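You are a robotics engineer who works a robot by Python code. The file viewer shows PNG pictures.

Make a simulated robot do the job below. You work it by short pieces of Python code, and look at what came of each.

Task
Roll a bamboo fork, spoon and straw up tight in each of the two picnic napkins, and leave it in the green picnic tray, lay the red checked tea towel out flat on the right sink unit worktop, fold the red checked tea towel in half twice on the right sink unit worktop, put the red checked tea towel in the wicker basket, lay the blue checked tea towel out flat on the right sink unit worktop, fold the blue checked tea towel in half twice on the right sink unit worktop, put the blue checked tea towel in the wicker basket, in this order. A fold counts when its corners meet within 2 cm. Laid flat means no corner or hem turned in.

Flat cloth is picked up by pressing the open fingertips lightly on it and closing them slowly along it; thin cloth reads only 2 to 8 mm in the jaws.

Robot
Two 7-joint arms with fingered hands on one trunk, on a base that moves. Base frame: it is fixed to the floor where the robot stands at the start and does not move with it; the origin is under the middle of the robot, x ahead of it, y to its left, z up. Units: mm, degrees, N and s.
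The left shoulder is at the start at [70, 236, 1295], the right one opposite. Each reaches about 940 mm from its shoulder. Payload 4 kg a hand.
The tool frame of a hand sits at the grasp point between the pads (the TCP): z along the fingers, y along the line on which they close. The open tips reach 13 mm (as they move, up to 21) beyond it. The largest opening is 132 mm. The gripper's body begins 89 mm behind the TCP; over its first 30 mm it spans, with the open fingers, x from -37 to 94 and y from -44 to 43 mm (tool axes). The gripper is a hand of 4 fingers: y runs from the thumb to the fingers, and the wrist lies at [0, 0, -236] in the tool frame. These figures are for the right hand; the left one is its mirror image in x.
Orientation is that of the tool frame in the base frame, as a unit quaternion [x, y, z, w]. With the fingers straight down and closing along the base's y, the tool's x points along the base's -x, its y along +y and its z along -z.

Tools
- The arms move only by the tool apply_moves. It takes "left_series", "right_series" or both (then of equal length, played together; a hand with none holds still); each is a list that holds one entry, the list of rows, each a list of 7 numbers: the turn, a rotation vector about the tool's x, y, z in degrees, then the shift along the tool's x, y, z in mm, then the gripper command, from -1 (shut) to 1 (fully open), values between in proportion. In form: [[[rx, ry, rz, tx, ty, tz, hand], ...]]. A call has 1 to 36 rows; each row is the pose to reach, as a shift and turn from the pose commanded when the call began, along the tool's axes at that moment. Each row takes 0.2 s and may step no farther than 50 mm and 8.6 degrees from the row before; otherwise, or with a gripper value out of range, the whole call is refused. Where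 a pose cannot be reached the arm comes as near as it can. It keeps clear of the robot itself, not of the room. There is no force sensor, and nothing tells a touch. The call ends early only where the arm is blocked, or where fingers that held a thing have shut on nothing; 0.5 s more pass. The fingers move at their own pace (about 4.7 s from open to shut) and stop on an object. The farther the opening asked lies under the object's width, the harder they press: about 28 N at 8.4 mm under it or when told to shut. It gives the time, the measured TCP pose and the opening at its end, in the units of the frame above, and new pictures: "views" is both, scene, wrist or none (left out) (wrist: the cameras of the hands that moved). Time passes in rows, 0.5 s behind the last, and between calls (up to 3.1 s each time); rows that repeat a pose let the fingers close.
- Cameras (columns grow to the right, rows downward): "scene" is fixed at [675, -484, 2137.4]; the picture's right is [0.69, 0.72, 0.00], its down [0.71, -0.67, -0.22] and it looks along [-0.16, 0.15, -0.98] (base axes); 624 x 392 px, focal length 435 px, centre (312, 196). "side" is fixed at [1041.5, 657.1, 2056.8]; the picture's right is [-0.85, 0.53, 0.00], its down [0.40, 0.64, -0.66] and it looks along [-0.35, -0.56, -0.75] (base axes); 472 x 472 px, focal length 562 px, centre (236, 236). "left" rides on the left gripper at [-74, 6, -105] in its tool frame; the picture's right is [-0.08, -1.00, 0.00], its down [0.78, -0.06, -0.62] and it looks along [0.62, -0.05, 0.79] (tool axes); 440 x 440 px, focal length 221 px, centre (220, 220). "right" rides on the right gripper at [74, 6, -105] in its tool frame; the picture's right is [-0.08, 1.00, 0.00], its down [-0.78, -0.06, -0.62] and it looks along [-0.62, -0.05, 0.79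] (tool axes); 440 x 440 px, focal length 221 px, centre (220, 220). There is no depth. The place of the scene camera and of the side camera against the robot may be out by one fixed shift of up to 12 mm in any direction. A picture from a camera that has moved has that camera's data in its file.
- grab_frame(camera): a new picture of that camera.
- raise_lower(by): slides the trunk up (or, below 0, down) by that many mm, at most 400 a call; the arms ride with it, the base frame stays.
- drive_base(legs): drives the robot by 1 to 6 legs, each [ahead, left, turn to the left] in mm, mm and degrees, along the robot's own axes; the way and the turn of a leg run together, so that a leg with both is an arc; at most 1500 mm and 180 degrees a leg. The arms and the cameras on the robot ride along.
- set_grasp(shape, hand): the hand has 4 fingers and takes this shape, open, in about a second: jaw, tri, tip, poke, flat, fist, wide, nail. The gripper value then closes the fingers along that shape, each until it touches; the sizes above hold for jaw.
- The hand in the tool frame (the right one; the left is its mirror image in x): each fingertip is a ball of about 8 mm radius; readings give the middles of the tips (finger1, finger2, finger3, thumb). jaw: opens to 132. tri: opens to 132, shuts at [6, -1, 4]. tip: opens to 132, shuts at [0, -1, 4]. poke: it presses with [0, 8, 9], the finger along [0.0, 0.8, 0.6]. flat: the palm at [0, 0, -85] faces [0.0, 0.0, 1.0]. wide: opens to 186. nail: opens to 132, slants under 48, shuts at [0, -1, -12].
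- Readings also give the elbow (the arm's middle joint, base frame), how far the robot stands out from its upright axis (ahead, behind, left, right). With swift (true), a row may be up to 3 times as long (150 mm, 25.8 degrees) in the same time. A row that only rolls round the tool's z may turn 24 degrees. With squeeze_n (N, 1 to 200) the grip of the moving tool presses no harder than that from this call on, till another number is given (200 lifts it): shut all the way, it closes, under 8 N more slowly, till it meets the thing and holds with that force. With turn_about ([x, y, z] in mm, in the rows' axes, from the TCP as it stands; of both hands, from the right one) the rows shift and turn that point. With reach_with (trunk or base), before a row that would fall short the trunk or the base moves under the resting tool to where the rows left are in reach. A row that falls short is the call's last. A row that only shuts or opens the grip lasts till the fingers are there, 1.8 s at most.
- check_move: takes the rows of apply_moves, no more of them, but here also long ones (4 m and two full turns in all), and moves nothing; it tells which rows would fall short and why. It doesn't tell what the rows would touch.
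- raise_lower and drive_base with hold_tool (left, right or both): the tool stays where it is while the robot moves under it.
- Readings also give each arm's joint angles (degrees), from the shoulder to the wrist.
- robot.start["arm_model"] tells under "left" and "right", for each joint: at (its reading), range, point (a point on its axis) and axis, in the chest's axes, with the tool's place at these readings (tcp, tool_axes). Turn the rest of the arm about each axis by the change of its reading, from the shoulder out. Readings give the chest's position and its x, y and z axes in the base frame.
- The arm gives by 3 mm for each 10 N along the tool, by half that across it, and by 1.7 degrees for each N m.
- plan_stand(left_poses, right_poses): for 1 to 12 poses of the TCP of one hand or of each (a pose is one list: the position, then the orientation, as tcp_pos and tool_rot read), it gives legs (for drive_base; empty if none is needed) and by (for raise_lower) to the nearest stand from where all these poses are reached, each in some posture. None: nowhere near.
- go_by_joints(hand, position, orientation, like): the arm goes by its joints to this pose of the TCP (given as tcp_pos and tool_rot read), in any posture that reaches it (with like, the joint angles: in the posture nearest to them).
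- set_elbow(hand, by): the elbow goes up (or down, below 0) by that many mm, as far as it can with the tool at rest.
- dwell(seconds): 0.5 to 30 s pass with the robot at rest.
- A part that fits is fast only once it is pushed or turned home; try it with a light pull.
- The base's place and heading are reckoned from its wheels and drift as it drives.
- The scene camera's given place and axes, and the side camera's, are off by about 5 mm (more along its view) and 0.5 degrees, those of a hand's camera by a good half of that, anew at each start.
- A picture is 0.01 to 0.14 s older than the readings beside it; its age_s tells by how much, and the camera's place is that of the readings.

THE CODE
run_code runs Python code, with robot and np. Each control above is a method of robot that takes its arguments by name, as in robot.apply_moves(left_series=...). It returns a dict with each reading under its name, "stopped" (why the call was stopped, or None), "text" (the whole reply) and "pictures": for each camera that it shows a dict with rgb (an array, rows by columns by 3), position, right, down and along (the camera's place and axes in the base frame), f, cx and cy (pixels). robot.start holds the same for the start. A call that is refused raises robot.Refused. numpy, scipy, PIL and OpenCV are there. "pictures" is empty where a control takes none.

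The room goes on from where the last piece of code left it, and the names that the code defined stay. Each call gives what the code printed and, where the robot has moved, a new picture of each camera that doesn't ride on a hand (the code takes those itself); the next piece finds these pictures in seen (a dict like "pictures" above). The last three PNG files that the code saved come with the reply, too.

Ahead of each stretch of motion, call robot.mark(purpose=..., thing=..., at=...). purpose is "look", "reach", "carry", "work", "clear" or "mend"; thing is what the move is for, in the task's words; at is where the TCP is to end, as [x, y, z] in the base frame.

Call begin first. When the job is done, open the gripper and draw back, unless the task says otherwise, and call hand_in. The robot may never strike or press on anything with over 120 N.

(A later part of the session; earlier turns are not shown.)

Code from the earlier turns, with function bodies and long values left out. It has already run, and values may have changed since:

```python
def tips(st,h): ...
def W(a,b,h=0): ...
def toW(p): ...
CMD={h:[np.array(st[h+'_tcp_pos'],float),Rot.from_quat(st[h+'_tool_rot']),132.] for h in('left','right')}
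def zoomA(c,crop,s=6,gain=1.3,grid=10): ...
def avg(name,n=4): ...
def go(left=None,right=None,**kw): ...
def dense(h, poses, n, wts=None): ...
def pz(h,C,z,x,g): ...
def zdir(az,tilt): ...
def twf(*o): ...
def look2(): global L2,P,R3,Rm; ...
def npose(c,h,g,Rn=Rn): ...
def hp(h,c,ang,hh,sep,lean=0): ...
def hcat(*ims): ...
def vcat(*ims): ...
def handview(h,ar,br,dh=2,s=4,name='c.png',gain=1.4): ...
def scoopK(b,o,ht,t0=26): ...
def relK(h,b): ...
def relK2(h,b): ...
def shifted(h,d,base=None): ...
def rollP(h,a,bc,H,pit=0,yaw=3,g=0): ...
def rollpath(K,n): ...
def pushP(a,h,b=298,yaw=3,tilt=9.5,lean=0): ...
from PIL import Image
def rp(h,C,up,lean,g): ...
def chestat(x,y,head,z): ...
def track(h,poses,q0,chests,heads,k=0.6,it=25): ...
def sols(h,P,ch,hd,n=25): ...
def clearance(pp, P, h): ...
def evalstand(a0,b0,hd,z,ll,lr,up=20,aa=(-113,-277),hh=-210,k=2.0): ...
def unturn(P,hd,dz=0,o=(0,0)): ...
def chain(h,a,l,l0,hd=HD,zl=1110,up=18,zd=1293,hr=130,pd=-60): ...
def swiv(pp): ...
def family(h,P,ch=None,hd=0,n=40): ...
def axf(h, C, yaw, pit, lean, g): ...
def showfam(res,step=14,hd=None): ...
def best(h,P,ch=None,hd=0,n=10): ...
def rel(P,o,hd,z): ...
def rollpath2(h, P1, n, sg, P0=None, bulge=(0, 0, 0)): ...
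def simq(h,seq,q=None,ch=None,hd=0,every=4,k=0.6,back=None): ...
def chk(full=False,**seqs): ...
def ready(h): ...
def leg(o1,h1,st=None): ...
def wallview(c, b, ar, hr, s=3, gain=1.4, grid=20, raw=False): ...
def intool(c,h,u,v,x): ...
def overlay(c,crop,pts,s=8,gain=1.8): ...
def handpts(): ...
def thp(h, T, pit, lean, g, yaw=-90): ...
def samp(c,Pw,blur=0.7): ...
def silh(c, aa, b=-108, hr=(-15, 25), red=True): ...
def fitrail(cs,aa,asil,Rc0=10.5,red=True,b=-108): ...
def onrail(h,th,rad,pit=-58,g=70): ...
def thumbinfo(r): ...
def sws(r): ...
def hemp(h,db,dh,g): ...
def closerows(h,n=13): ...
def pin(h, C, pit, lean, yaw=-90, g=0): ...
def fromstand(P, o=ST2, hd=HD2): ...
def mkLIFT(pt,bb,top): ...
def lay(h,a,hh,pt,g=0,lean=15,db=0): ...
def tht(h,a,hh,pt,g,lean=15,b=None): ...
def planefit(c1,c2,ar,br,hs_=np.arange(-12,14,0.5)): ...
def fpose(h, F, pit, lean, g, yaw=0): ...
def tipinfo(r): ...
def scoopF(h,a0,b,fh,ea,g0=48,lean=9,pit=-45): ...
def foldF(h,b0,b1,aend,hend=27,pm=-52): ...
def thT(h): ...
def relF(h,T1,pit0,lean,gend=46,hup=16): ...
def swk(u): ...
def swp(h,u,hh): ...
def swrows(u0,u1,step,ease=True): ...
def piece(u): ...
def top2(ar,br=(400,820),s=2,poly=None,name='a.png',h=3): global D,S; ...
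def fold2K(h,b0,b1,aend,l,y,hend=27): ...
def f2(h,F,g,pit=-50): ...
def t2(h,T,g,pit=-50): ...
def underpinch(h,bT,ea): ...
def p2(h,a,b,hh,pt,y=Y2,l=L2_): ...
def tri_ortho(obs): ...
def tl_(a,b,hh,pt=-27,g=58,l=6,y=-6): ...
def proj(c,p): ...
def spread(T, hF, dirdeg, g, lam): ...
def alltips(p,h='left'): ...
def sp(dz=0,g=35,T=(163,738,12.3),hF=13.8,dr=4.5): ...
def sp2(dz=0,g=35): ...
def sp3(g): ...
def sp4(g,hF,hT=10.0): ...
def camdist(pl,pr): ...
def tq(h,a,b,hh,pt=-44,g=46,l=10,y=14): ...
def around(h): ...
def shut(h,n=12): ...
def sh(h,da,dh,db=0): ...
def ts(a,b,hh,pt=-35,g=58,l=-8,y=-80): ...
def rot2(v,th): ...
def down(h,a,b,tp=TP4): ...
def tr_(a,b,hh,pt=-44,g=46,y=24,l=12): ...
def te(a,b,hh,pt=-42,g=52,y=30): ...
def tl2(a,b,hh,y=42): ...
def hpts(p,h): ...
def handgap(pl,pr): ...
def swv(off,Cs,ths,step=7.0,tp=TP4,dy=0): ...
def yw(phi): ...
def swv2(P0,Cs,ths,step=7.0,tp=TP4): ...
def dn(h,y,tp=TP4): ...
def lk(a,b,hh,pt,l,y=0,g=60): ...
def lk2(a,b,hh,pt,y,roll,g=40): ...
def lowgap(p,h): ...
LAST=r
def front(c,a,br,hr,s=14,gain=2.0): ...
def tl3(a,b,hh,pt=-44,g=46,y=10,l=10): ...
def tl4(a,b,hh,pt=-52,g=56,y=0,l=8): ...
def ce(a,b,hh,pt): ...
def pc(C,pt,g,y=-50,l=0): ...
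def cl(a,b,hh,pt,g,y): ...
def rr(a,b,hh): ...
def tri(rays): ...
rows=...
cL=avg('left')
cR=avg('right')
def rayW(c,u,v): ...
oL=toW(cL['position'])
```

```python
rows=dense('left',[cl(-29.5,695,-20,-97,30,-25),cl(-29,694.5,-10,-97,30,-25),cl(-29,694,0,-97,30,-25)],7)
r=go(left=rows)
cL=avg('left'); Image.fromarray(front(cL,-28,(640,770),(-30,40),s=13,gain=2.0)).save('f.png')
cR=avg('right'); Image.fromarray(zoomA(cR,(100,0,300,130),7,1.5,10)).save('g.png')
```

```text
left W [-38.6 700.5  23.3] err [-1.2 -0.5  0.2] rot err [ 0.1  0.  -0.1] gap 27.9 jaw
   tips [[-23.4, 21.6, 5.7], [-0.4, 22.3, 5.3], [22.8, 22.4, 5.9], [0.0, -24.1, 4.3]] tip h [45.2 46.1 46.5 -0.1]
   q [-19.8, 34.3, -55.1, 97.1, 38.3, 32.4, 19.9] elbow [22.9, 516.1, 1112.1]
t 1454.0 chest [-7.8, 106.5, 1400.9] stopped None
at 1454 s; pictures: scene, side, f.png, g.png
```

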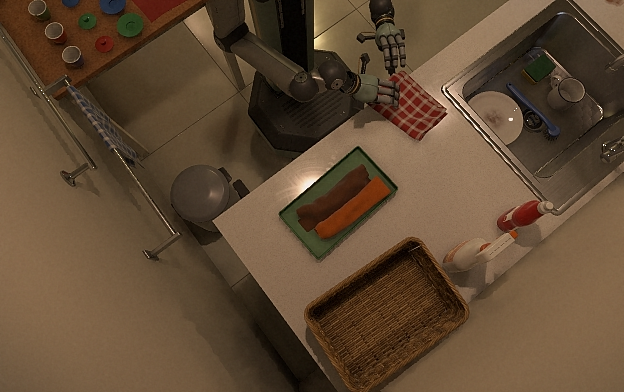

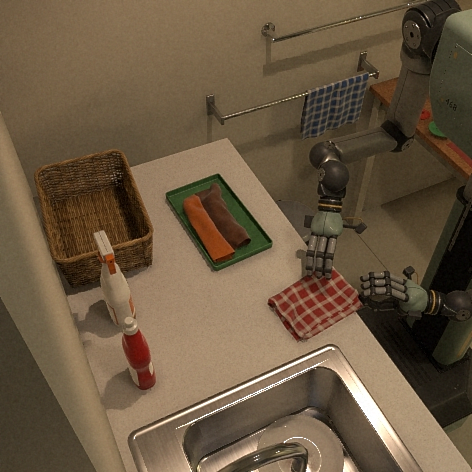

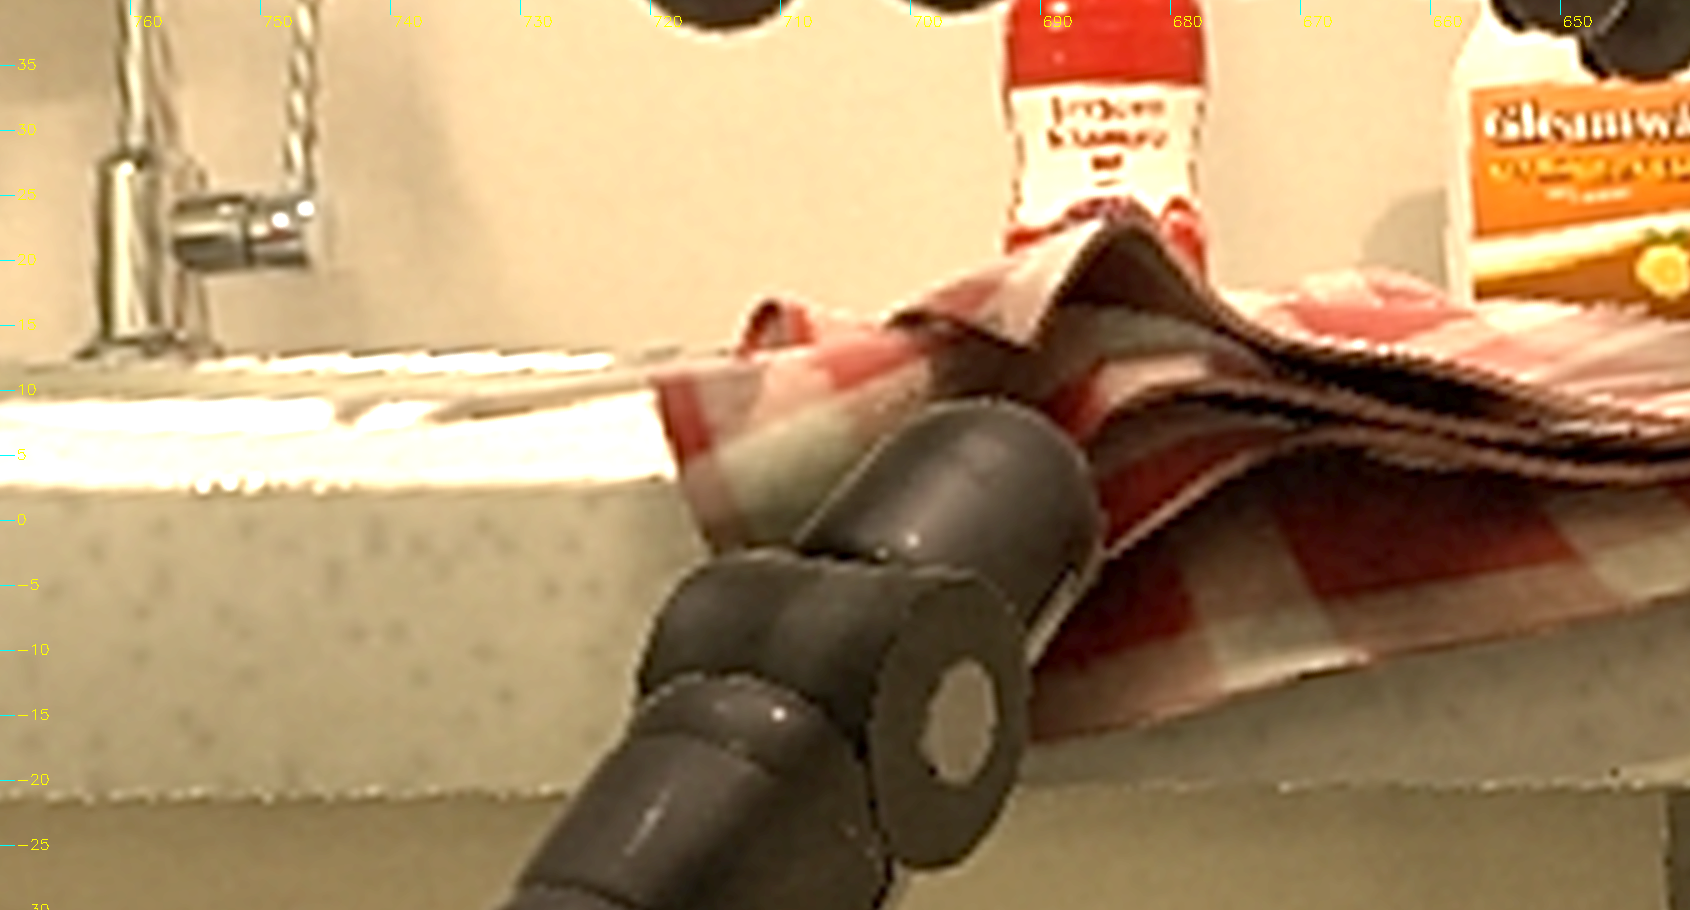

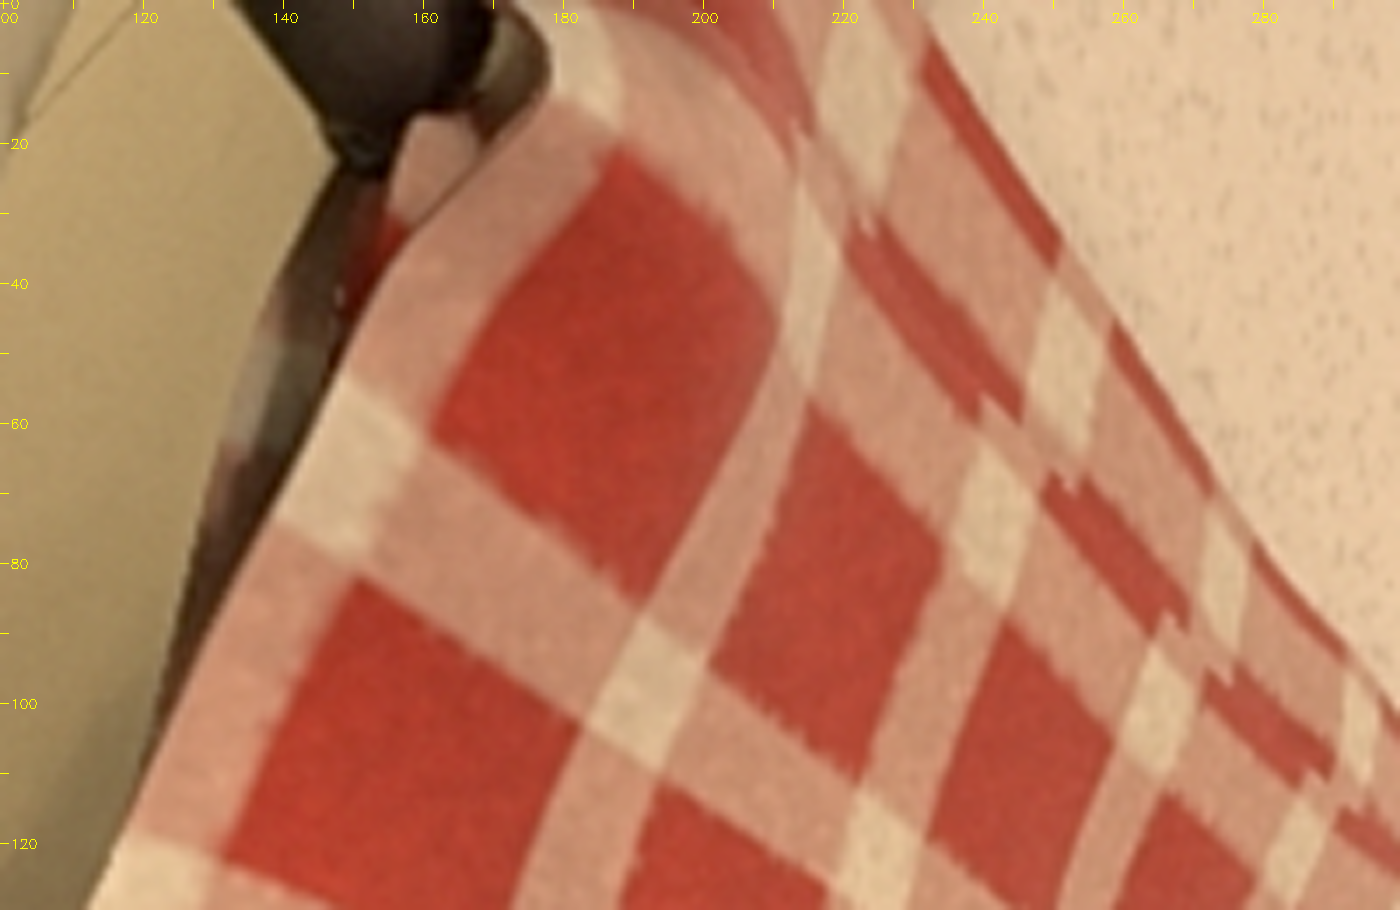

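```python
K=[(-28.5,692,1,24),(-28,690.5,2,18),(-27.5,689.5,3,12)]
rows=dense('left',[cl(a,b,hh,-97,g,-25) for a,b,hh,g in K],6)
r=go(left=rows+[rows[-1]])
cL=avg('left'); Image.fromarray(front(cL,-28,(640,770),(-30,40),s=13,gain=2.0)).save('f.png')
cR=avg('right'); Image.fromarray(zoomA(cR,(100,0,300,130),7,1.5,10)).save('g.png')
```

```text
left W [-35.9 695.5  18.2] err [-1.  -0.5  1. ] rot err [ 0.1  0.  -0.1] gap 11.9 jaw
   tips [[-23.1, 14.2, 5.7], [-0.1, 13.8, 5.9], [23.0, 14.5, 4.6], [-0.4, -14.9, 2.4]] tip h [32.7 32.6 33.4  3.7]
   q [-19.2, 33.2, -55.2, 95.6, 38.0, 32.8, 19.9] elbow [24.2, 509.1, 1107.0]
t 1456.3 chest [-7.7, 106.5, 1401.0] stopped None
at 1456 s; pictures: scene, side, f.png, g.png
```

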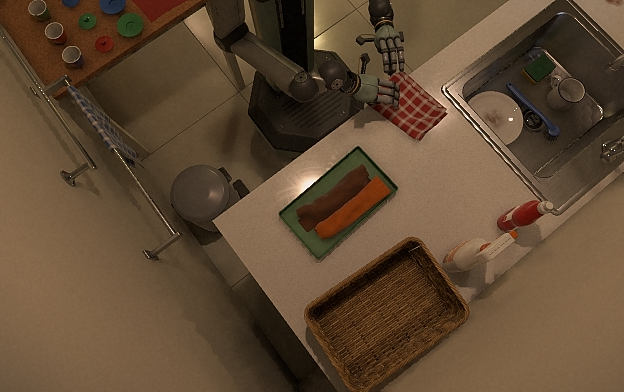

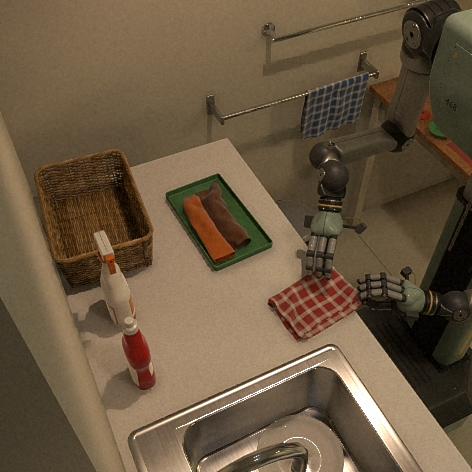

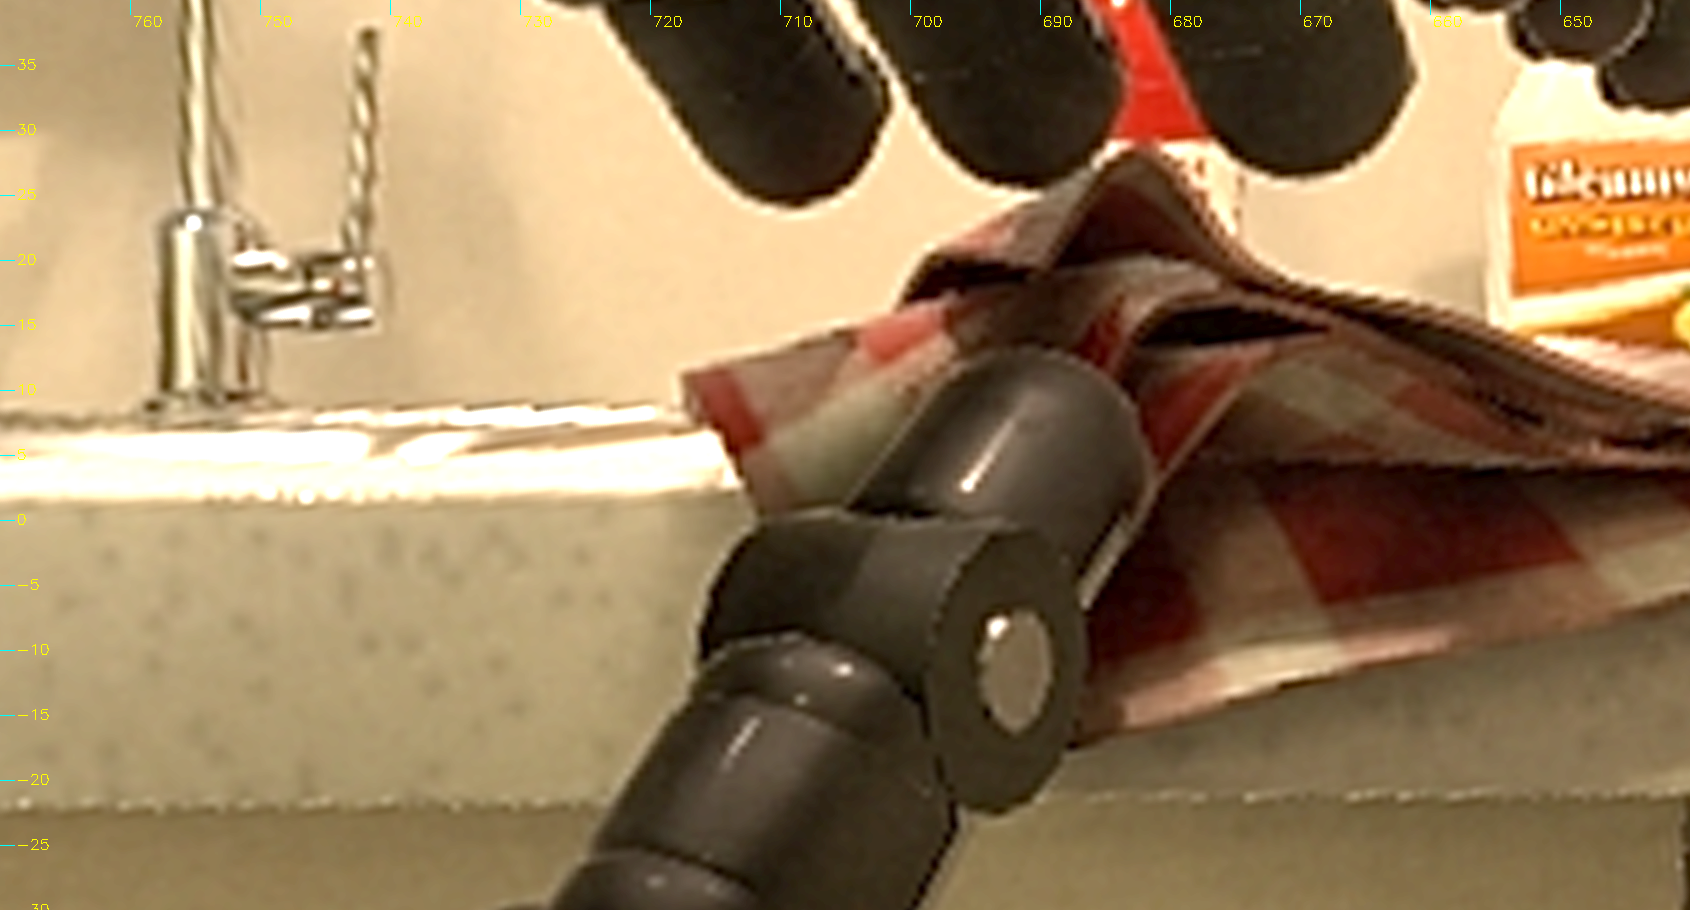

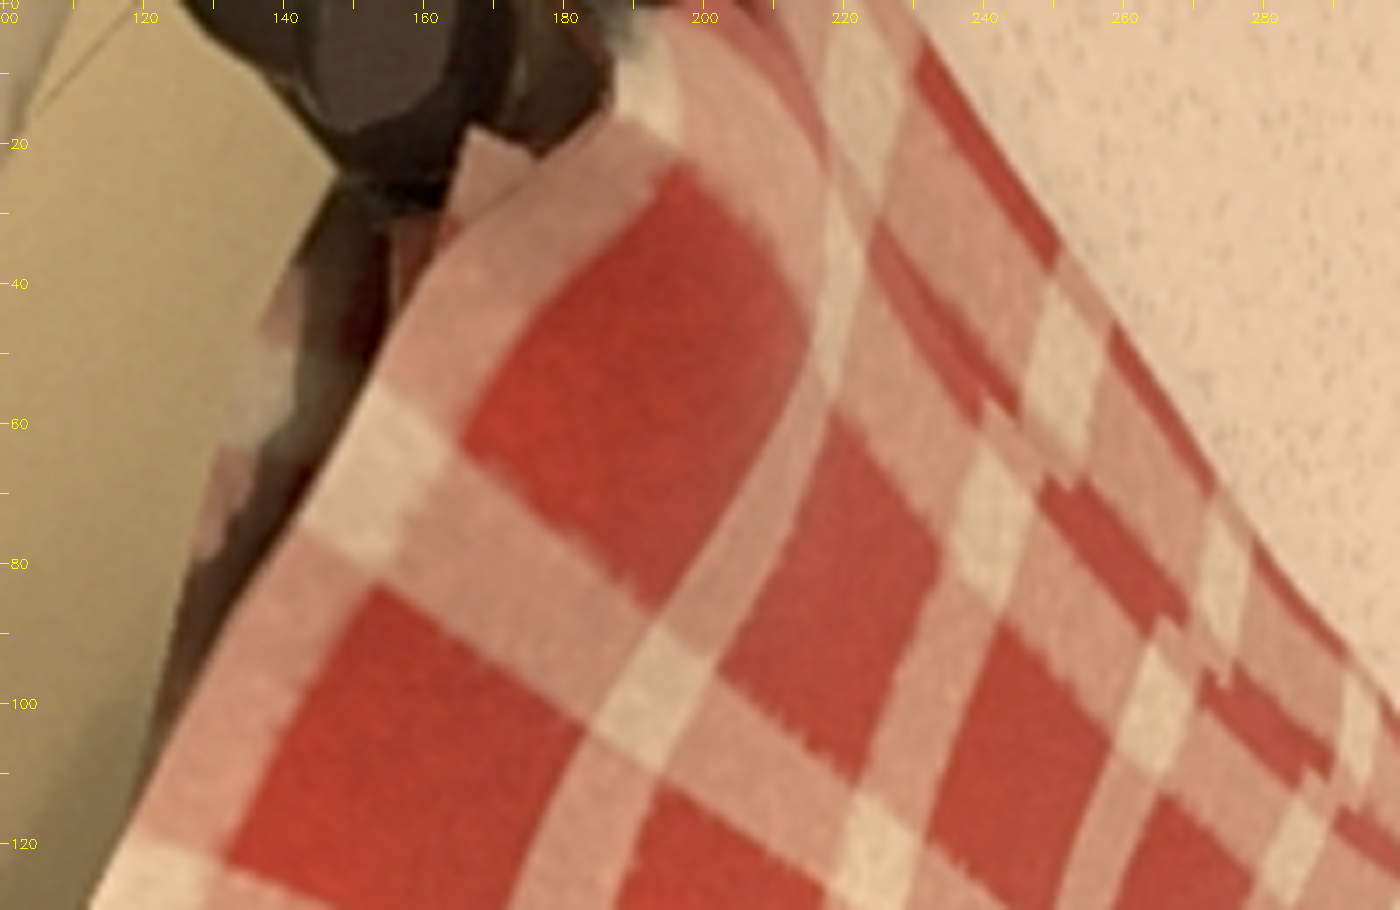

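```python
oL=toW(cL['position'])
print('arch hem',tri([(oL,(-28,684,27.5)),rayW(cR,187.5,15.5)]).round(1))
print('arch hem2',tri([(oL,(-28,688,22)),rayW(cR,184,0)]).round(1))
print('C hem corner',tri([(oL,(-28,682,16)),rayW(cR,167,17.5)]).round(1))
T=tips(LAST,'left'); print(toW(T).round(1)); print([proj(cR,t).round(0) for t in T]); 
for t in toW(T): 
    d=t-oL; print((oL+d*(-28-oL[0])/d[0]).round(1))
```

```text
arch hem [-20.9 683.7  28.3]
arch hem2 [-23.3 689.1  23.3]
C hem corner [-24.7 682.4  16.5]
[[-44.4 673.5  32.7]
 [-32.4 693.1  32.6]
 [-21.7 713.6  33.4]
 [-32.4 693.2   3.7]]
[array([135., -27.]), array([182., -38.]), array([221., -54.]), array([148.,  -7.])]
[-28.  671.7  35.9]
[-28.  693.3  33.4]
[-28.  712.4  32.3]
[-28.  693.4   3.5]
at 1456 s; pictures: none, as the robot has not moved
```

```python
K=[(-23,690,-3,20),(-17,691,-14,28),(-16,694,-27,32),(-27,695,-35,34),(-42,692,-27,36),(-43,689,-12,36),(-37,688.5,-9,36)]
rows=dense('left',[cl(a,b,hh,-97,g,-25) for a,b,hh,g in K],15)
r=go(left=rows)
cL=avg('left'); Image.fromarray(front(cL,-28,(640,770),(-35,35),s=13,gain=2.0)).save('f.png')
cR=avg('right'); Image.fromarray(zoomA(cR,(100,0,300,130),7,1.5,10)).save('g.png')
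```

```text
left W [-46.4 695.5  18.4] err [-0.7 -0.   1.3] rot err [ 0.1  0.  -0.1] gap 33.9 jaw
   tips [[-23.1, 25.9, 6.6], [-0.4, 26.1, 5.5], [22.6, 27.0, 6.3], [-0.4, -27.4, 4.1]] tip h [44.6 45.  46.2 -8.3]
   q [-19.7, 33.6, -56.4, 95.9, 39.6, 33.3, 19.8] elbow [22.1, 512.1, 1110.1]
t 1459.7 chest [-7.5, 106.5, 1401.1] stopped None
at 1460 s; pictures: scene, side, f.png, g.png
```

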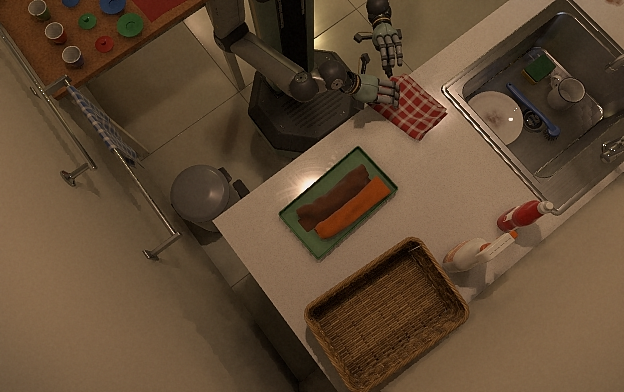

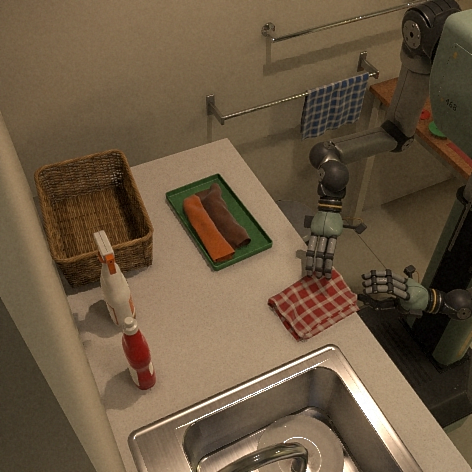

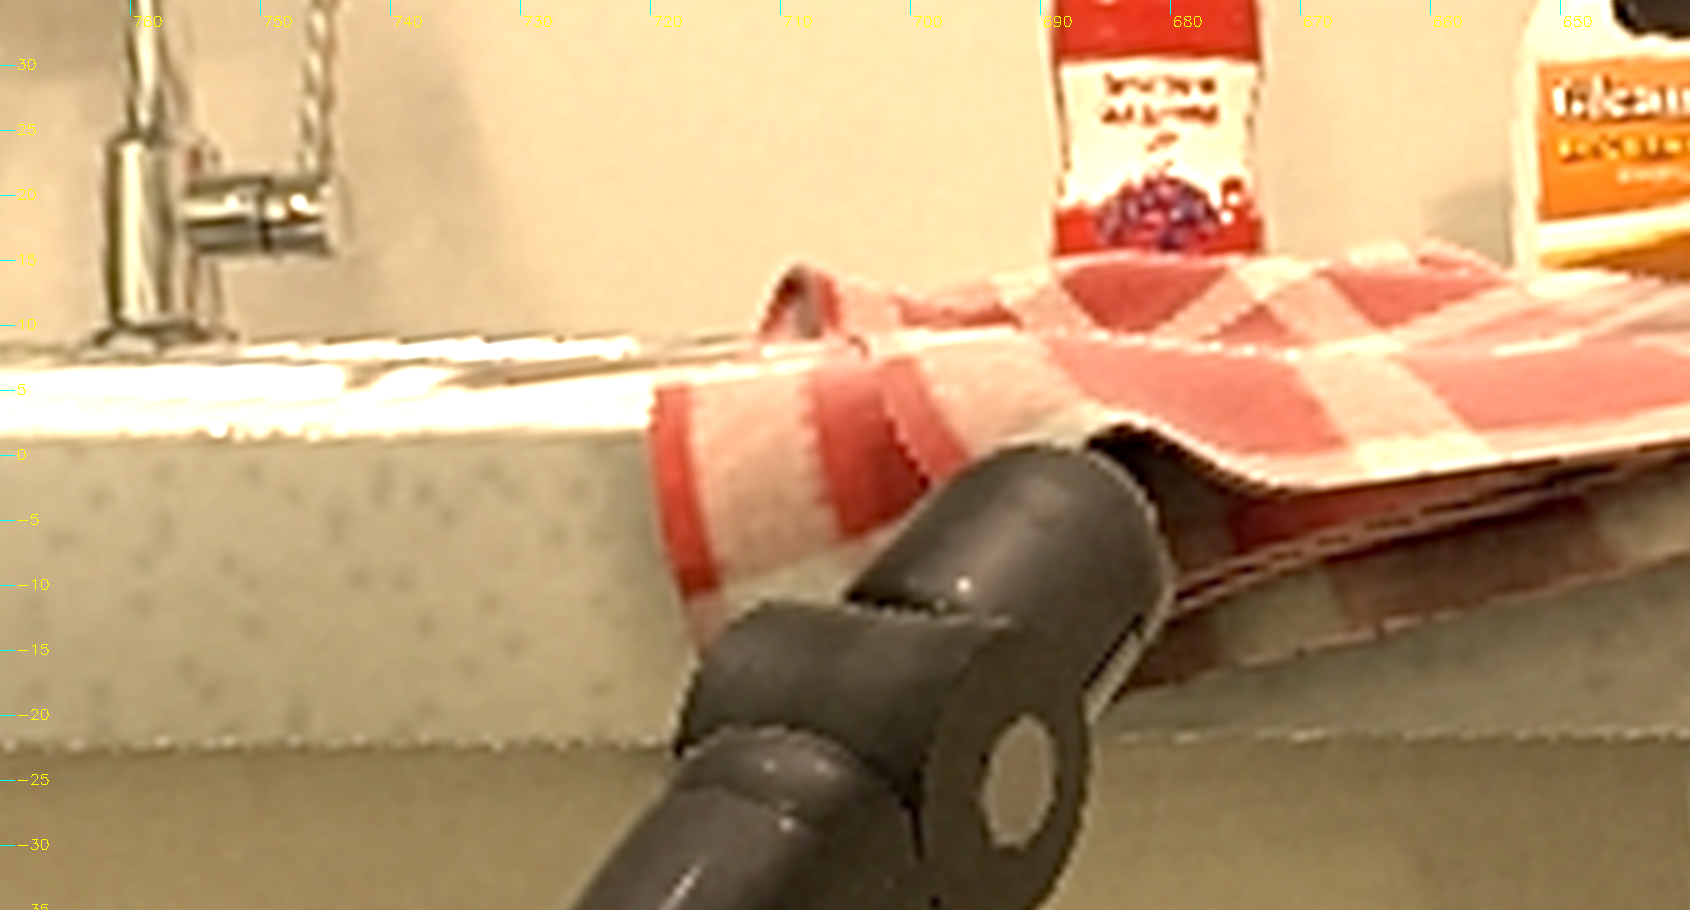

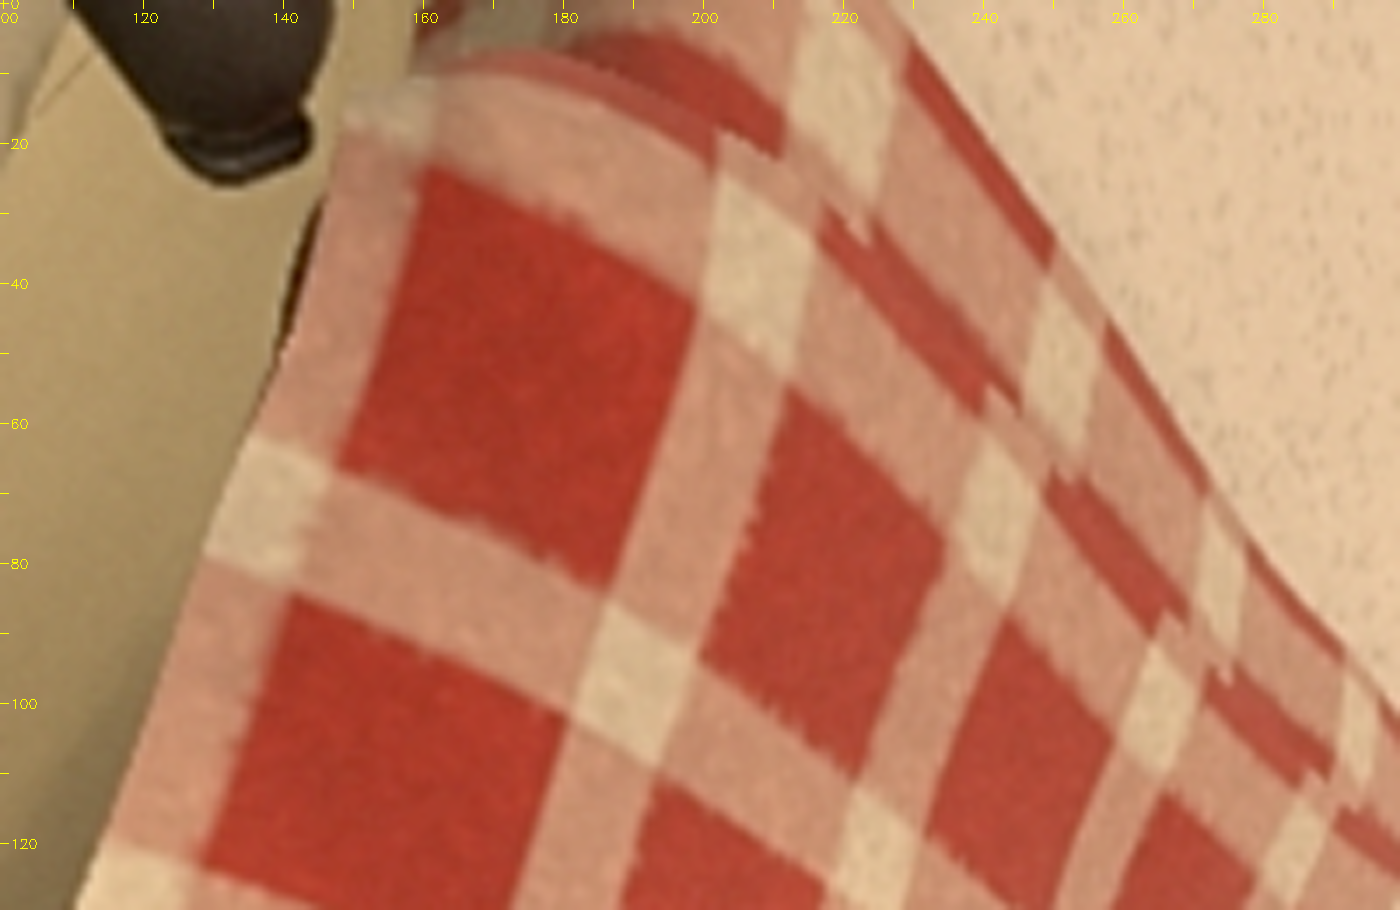

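```python
K=[(-33.5,688,-9),(-31.5,688,-7.5),(-32,688,-1),(-31,687.5,6)]
rows=dense('left',[cl(a,b,hh,-97,36,-25) for a,b,hh in K],7)
r=go(left=rows)
cL=avg('left'); Image.fromarray(front(cL,-28,(640,770),(-30,40),s=13,gain=2.0)).save('f.png')
cR=avg('right'); Image.fromarray(zoomA(cR,(100,0,300,130),7,1.5,10)).save('g.png')
```

```text
left W [-40.3 694.5  33.1] err [-0.6 -0.1  1. ] rot err [ 0.2  0.  -0.2] gap 33.9 jaw
   tips [[-23.1, 25.9, 6.6], [-0.4, 26.1, 5.5], [22.6, 27.0, 6.3], [-0.4, -27.4, 4.1]] tip h [59.4 59.7 60.9  6.4]
   q [-19.6, 34.9, -56.4, 99.2, 39.0, 30.9, 18.9] elbow [23.8, 518.1, 1113.0]
t 1461.5 chest [-7.6, 106.6, 1401.1] stopped None
at 1462 s; pictures: scene, side, f.png, g.png
```

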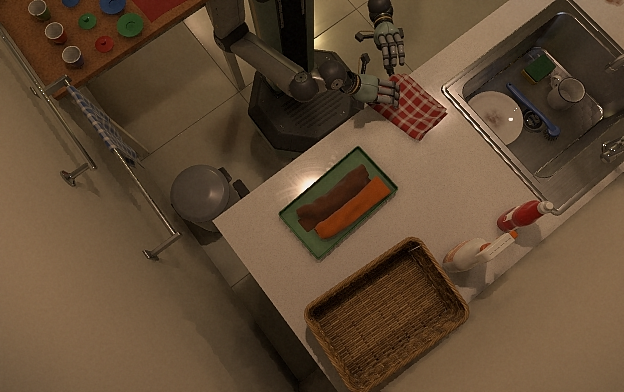

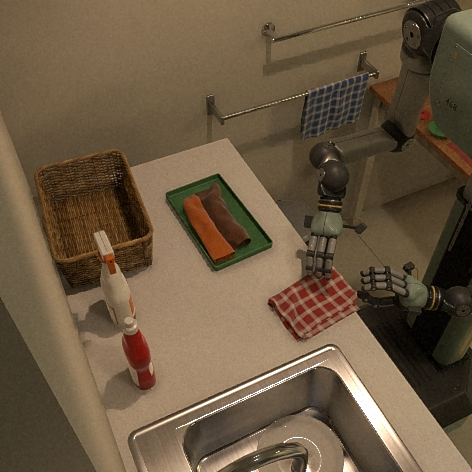

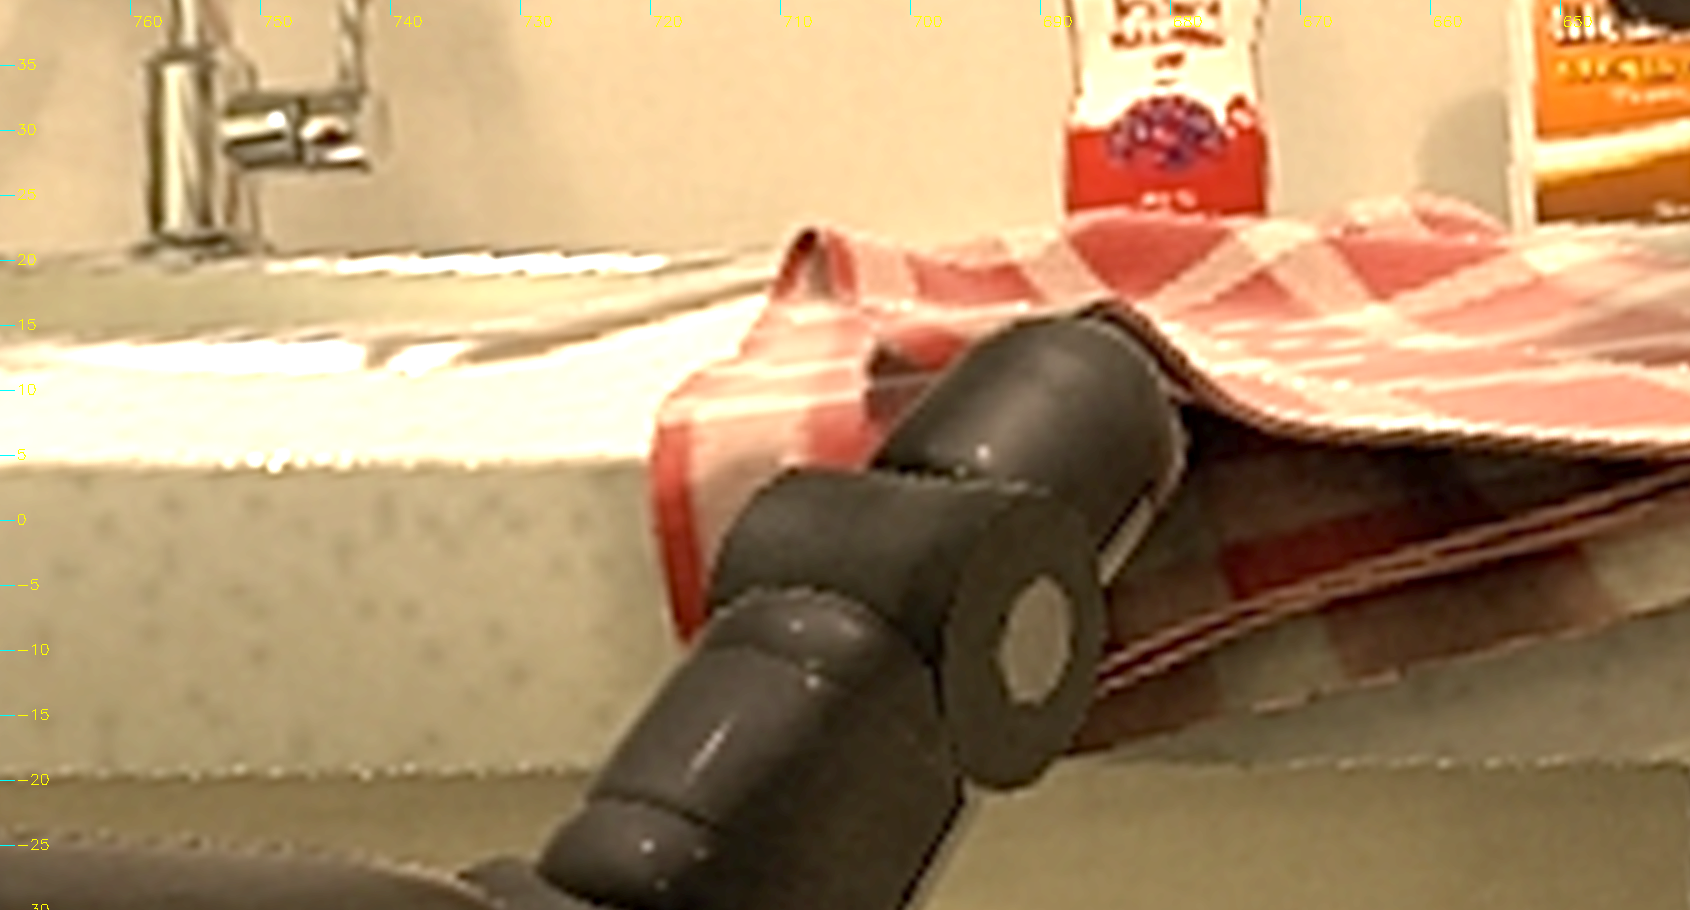

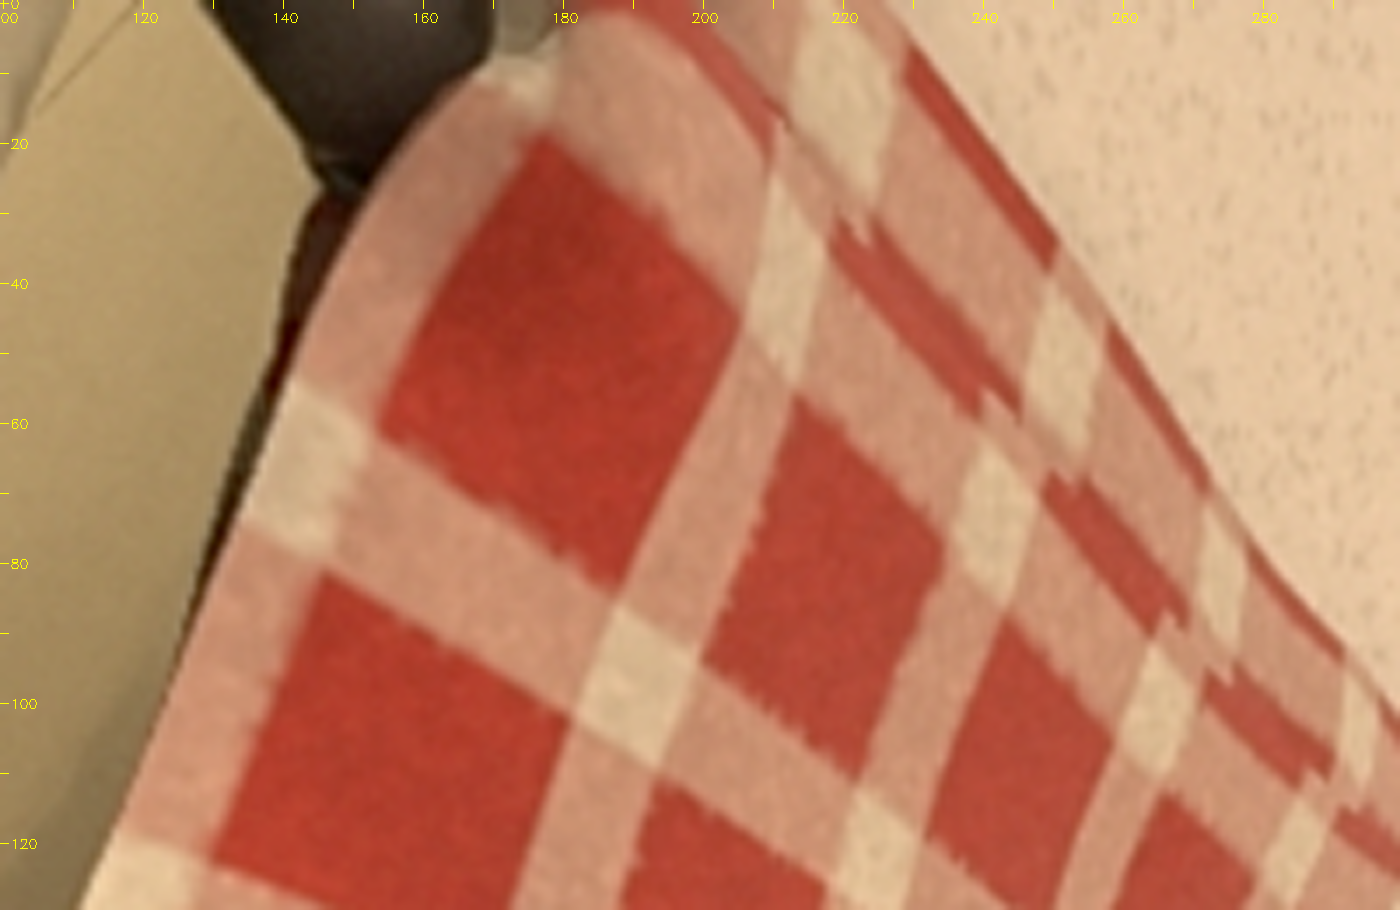

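```python
K=[(-33,688,-2),(-37,690,-11),(-36.5,694,-21),(-31.8,695,-22),(-31.3,695,-15),(-31.3,694.5,-6),(-30.5,694,1)]
rows=dense('left',[cl(a,b,hh,-97,36,-25) for a,b,hh in K],15)
r=go(left=rows)
cL=avg('left'); Image.fromarray(front(cL,-28,(640,770),(-30,40),s=13,gain=2.0)).save('f.png')
cR=avg('right'); Image.fromarray(zoomA(cR,(100,0,300,130),7,1.5,10)).save('g.png')
```

```text
left W [-40.2 701.   27.9] err [-1.  -0.1  0.8] rot err [ 0.1  0.  -0.1] gap 33.9 jaw
   tips [[-23.1, 25.9, 6.6], [-0.4, 26.1, 5.5], [22.6, 27.0, 6.3], [-0.4, -27.4, 4.1]] tip h [54.1 54.5 55.7  1.2]
   q [-20.0, 35.0, -55.4, 98.2, 38.7, 32.0, 19.7] elbow [22.9, 519.0, 1113.9]
t 1465.0 chest [-7.6, 106.6, 1401.1] stopped None
at 1465 s; pictures: scene, side, f.png, g.png
```

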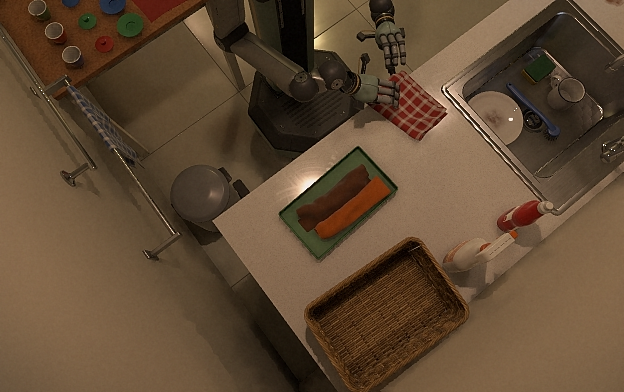

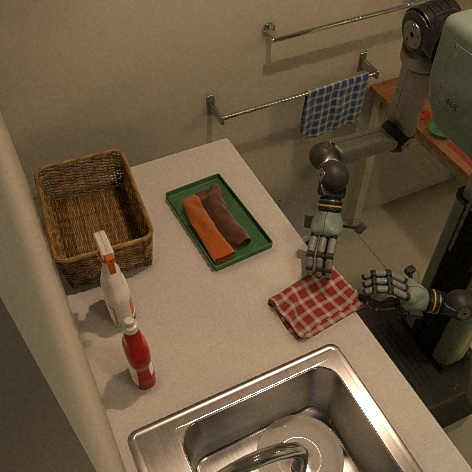

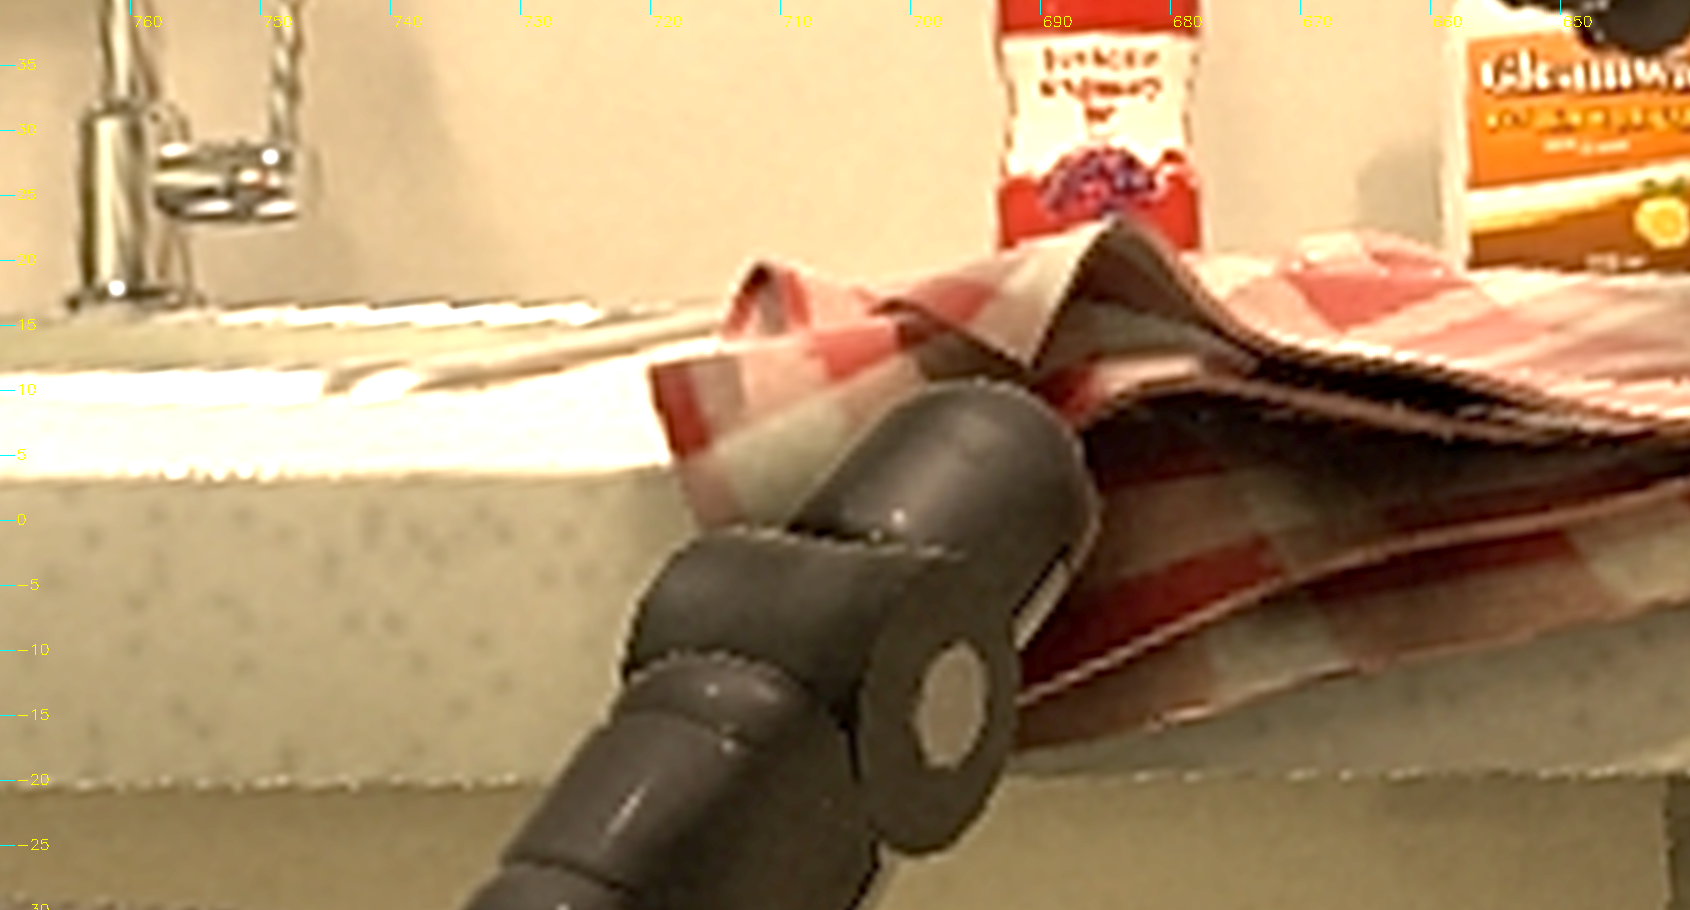

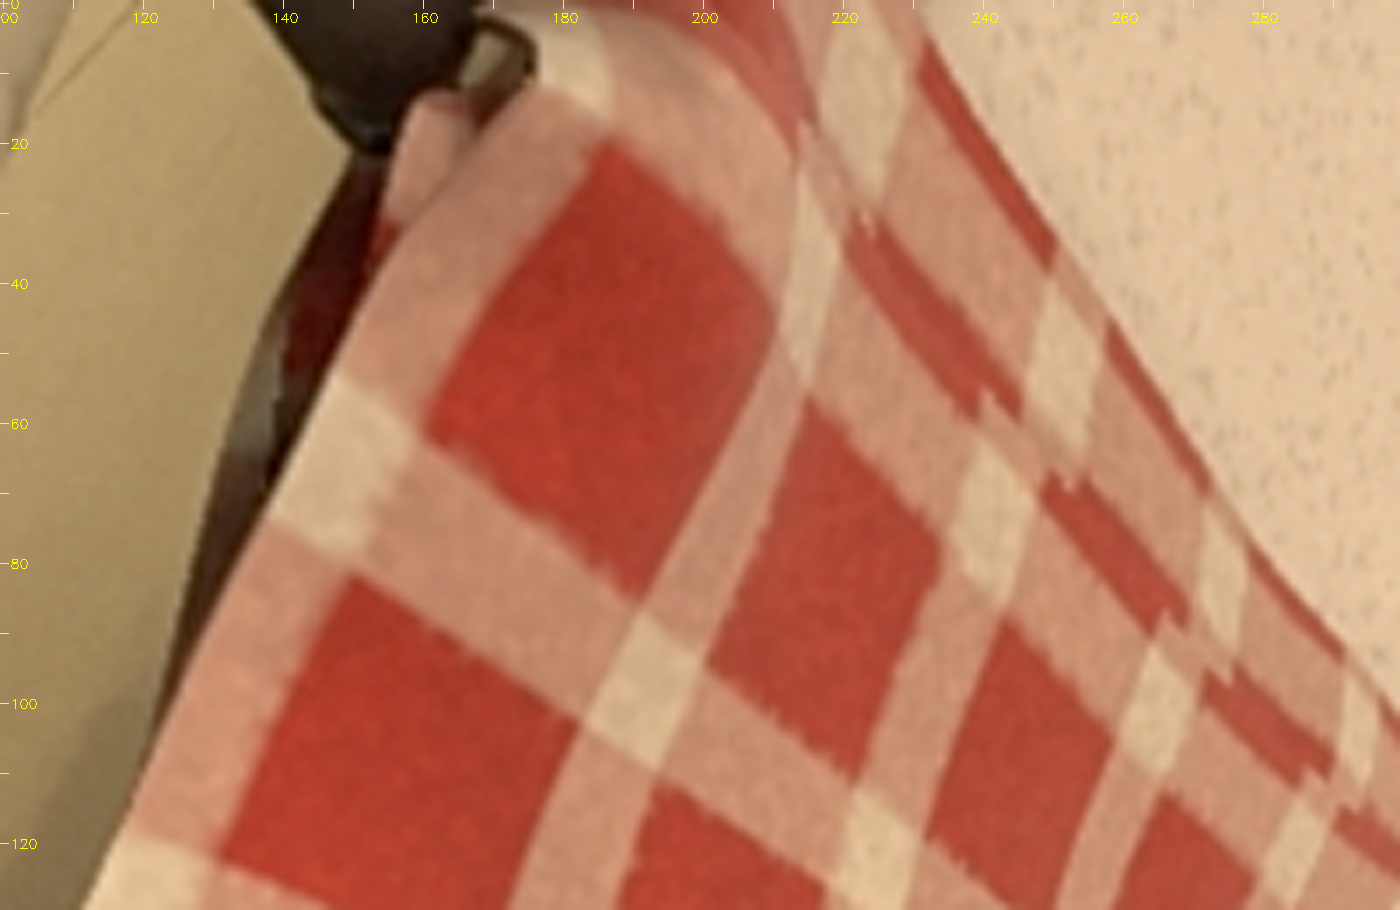

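```python
K=[(-24,692,-4),(-17,691,-14),(-16,694,-27),(-27,695,-35),(-42,692,-27),(-43,689,-12),(-37,688.5,-9)]
rows=dense('left',[cl(a,b,hh,-97,36,-25) for a,b,hh in K],14)
r=go(left=rows,quiet=True)
K=[(-33.5,688,-9),(-31.5,688,-7.5),(-32,688,-1),(-31.5,686.5,4),(-31.5,682,4.5),(-30.5,677,5)]
rows=dense('left',[cl(a,b,hh,-97,36,-25) for a,b,hh in K],11)
r=go(left=rows)
cL=avg('left'); Image.fromarray(front(cL,-28,(630,760),(-30,40),s=13,gain=2.0)).save('f.png')
cR=avg('right'); Image.fromarray(zoomA(cR,(100,0,300,130),7,1.5,10)).save('g.png')
print(handgap(CMD['left'],CMD['right']))
```

```text
left W [-40.4 683.2  32.2] err [-1.2 -0.9  1.1] rot err [ 0.1  0.  -0.1] gap 33.9 jaw
   tips [[-23.1, 25.9, 6.6], [-0.4, 26.1, 5.5], [22.6, 27.0, 6.3], [-0.4, -27.4, 4.1]] tip h [58.4 58.8 60.   5.5]
   q [-19.0, 33.6, -57.2, 98.6, 39.0, 30.6, 18.0] elbow [24.8, 511.0, 1109.0]
t 1470.9 chest [-7.6, 106.5, 1401.4] stopped None
54
at 1471 s; pictures: scene, side, f.png, g.png
```

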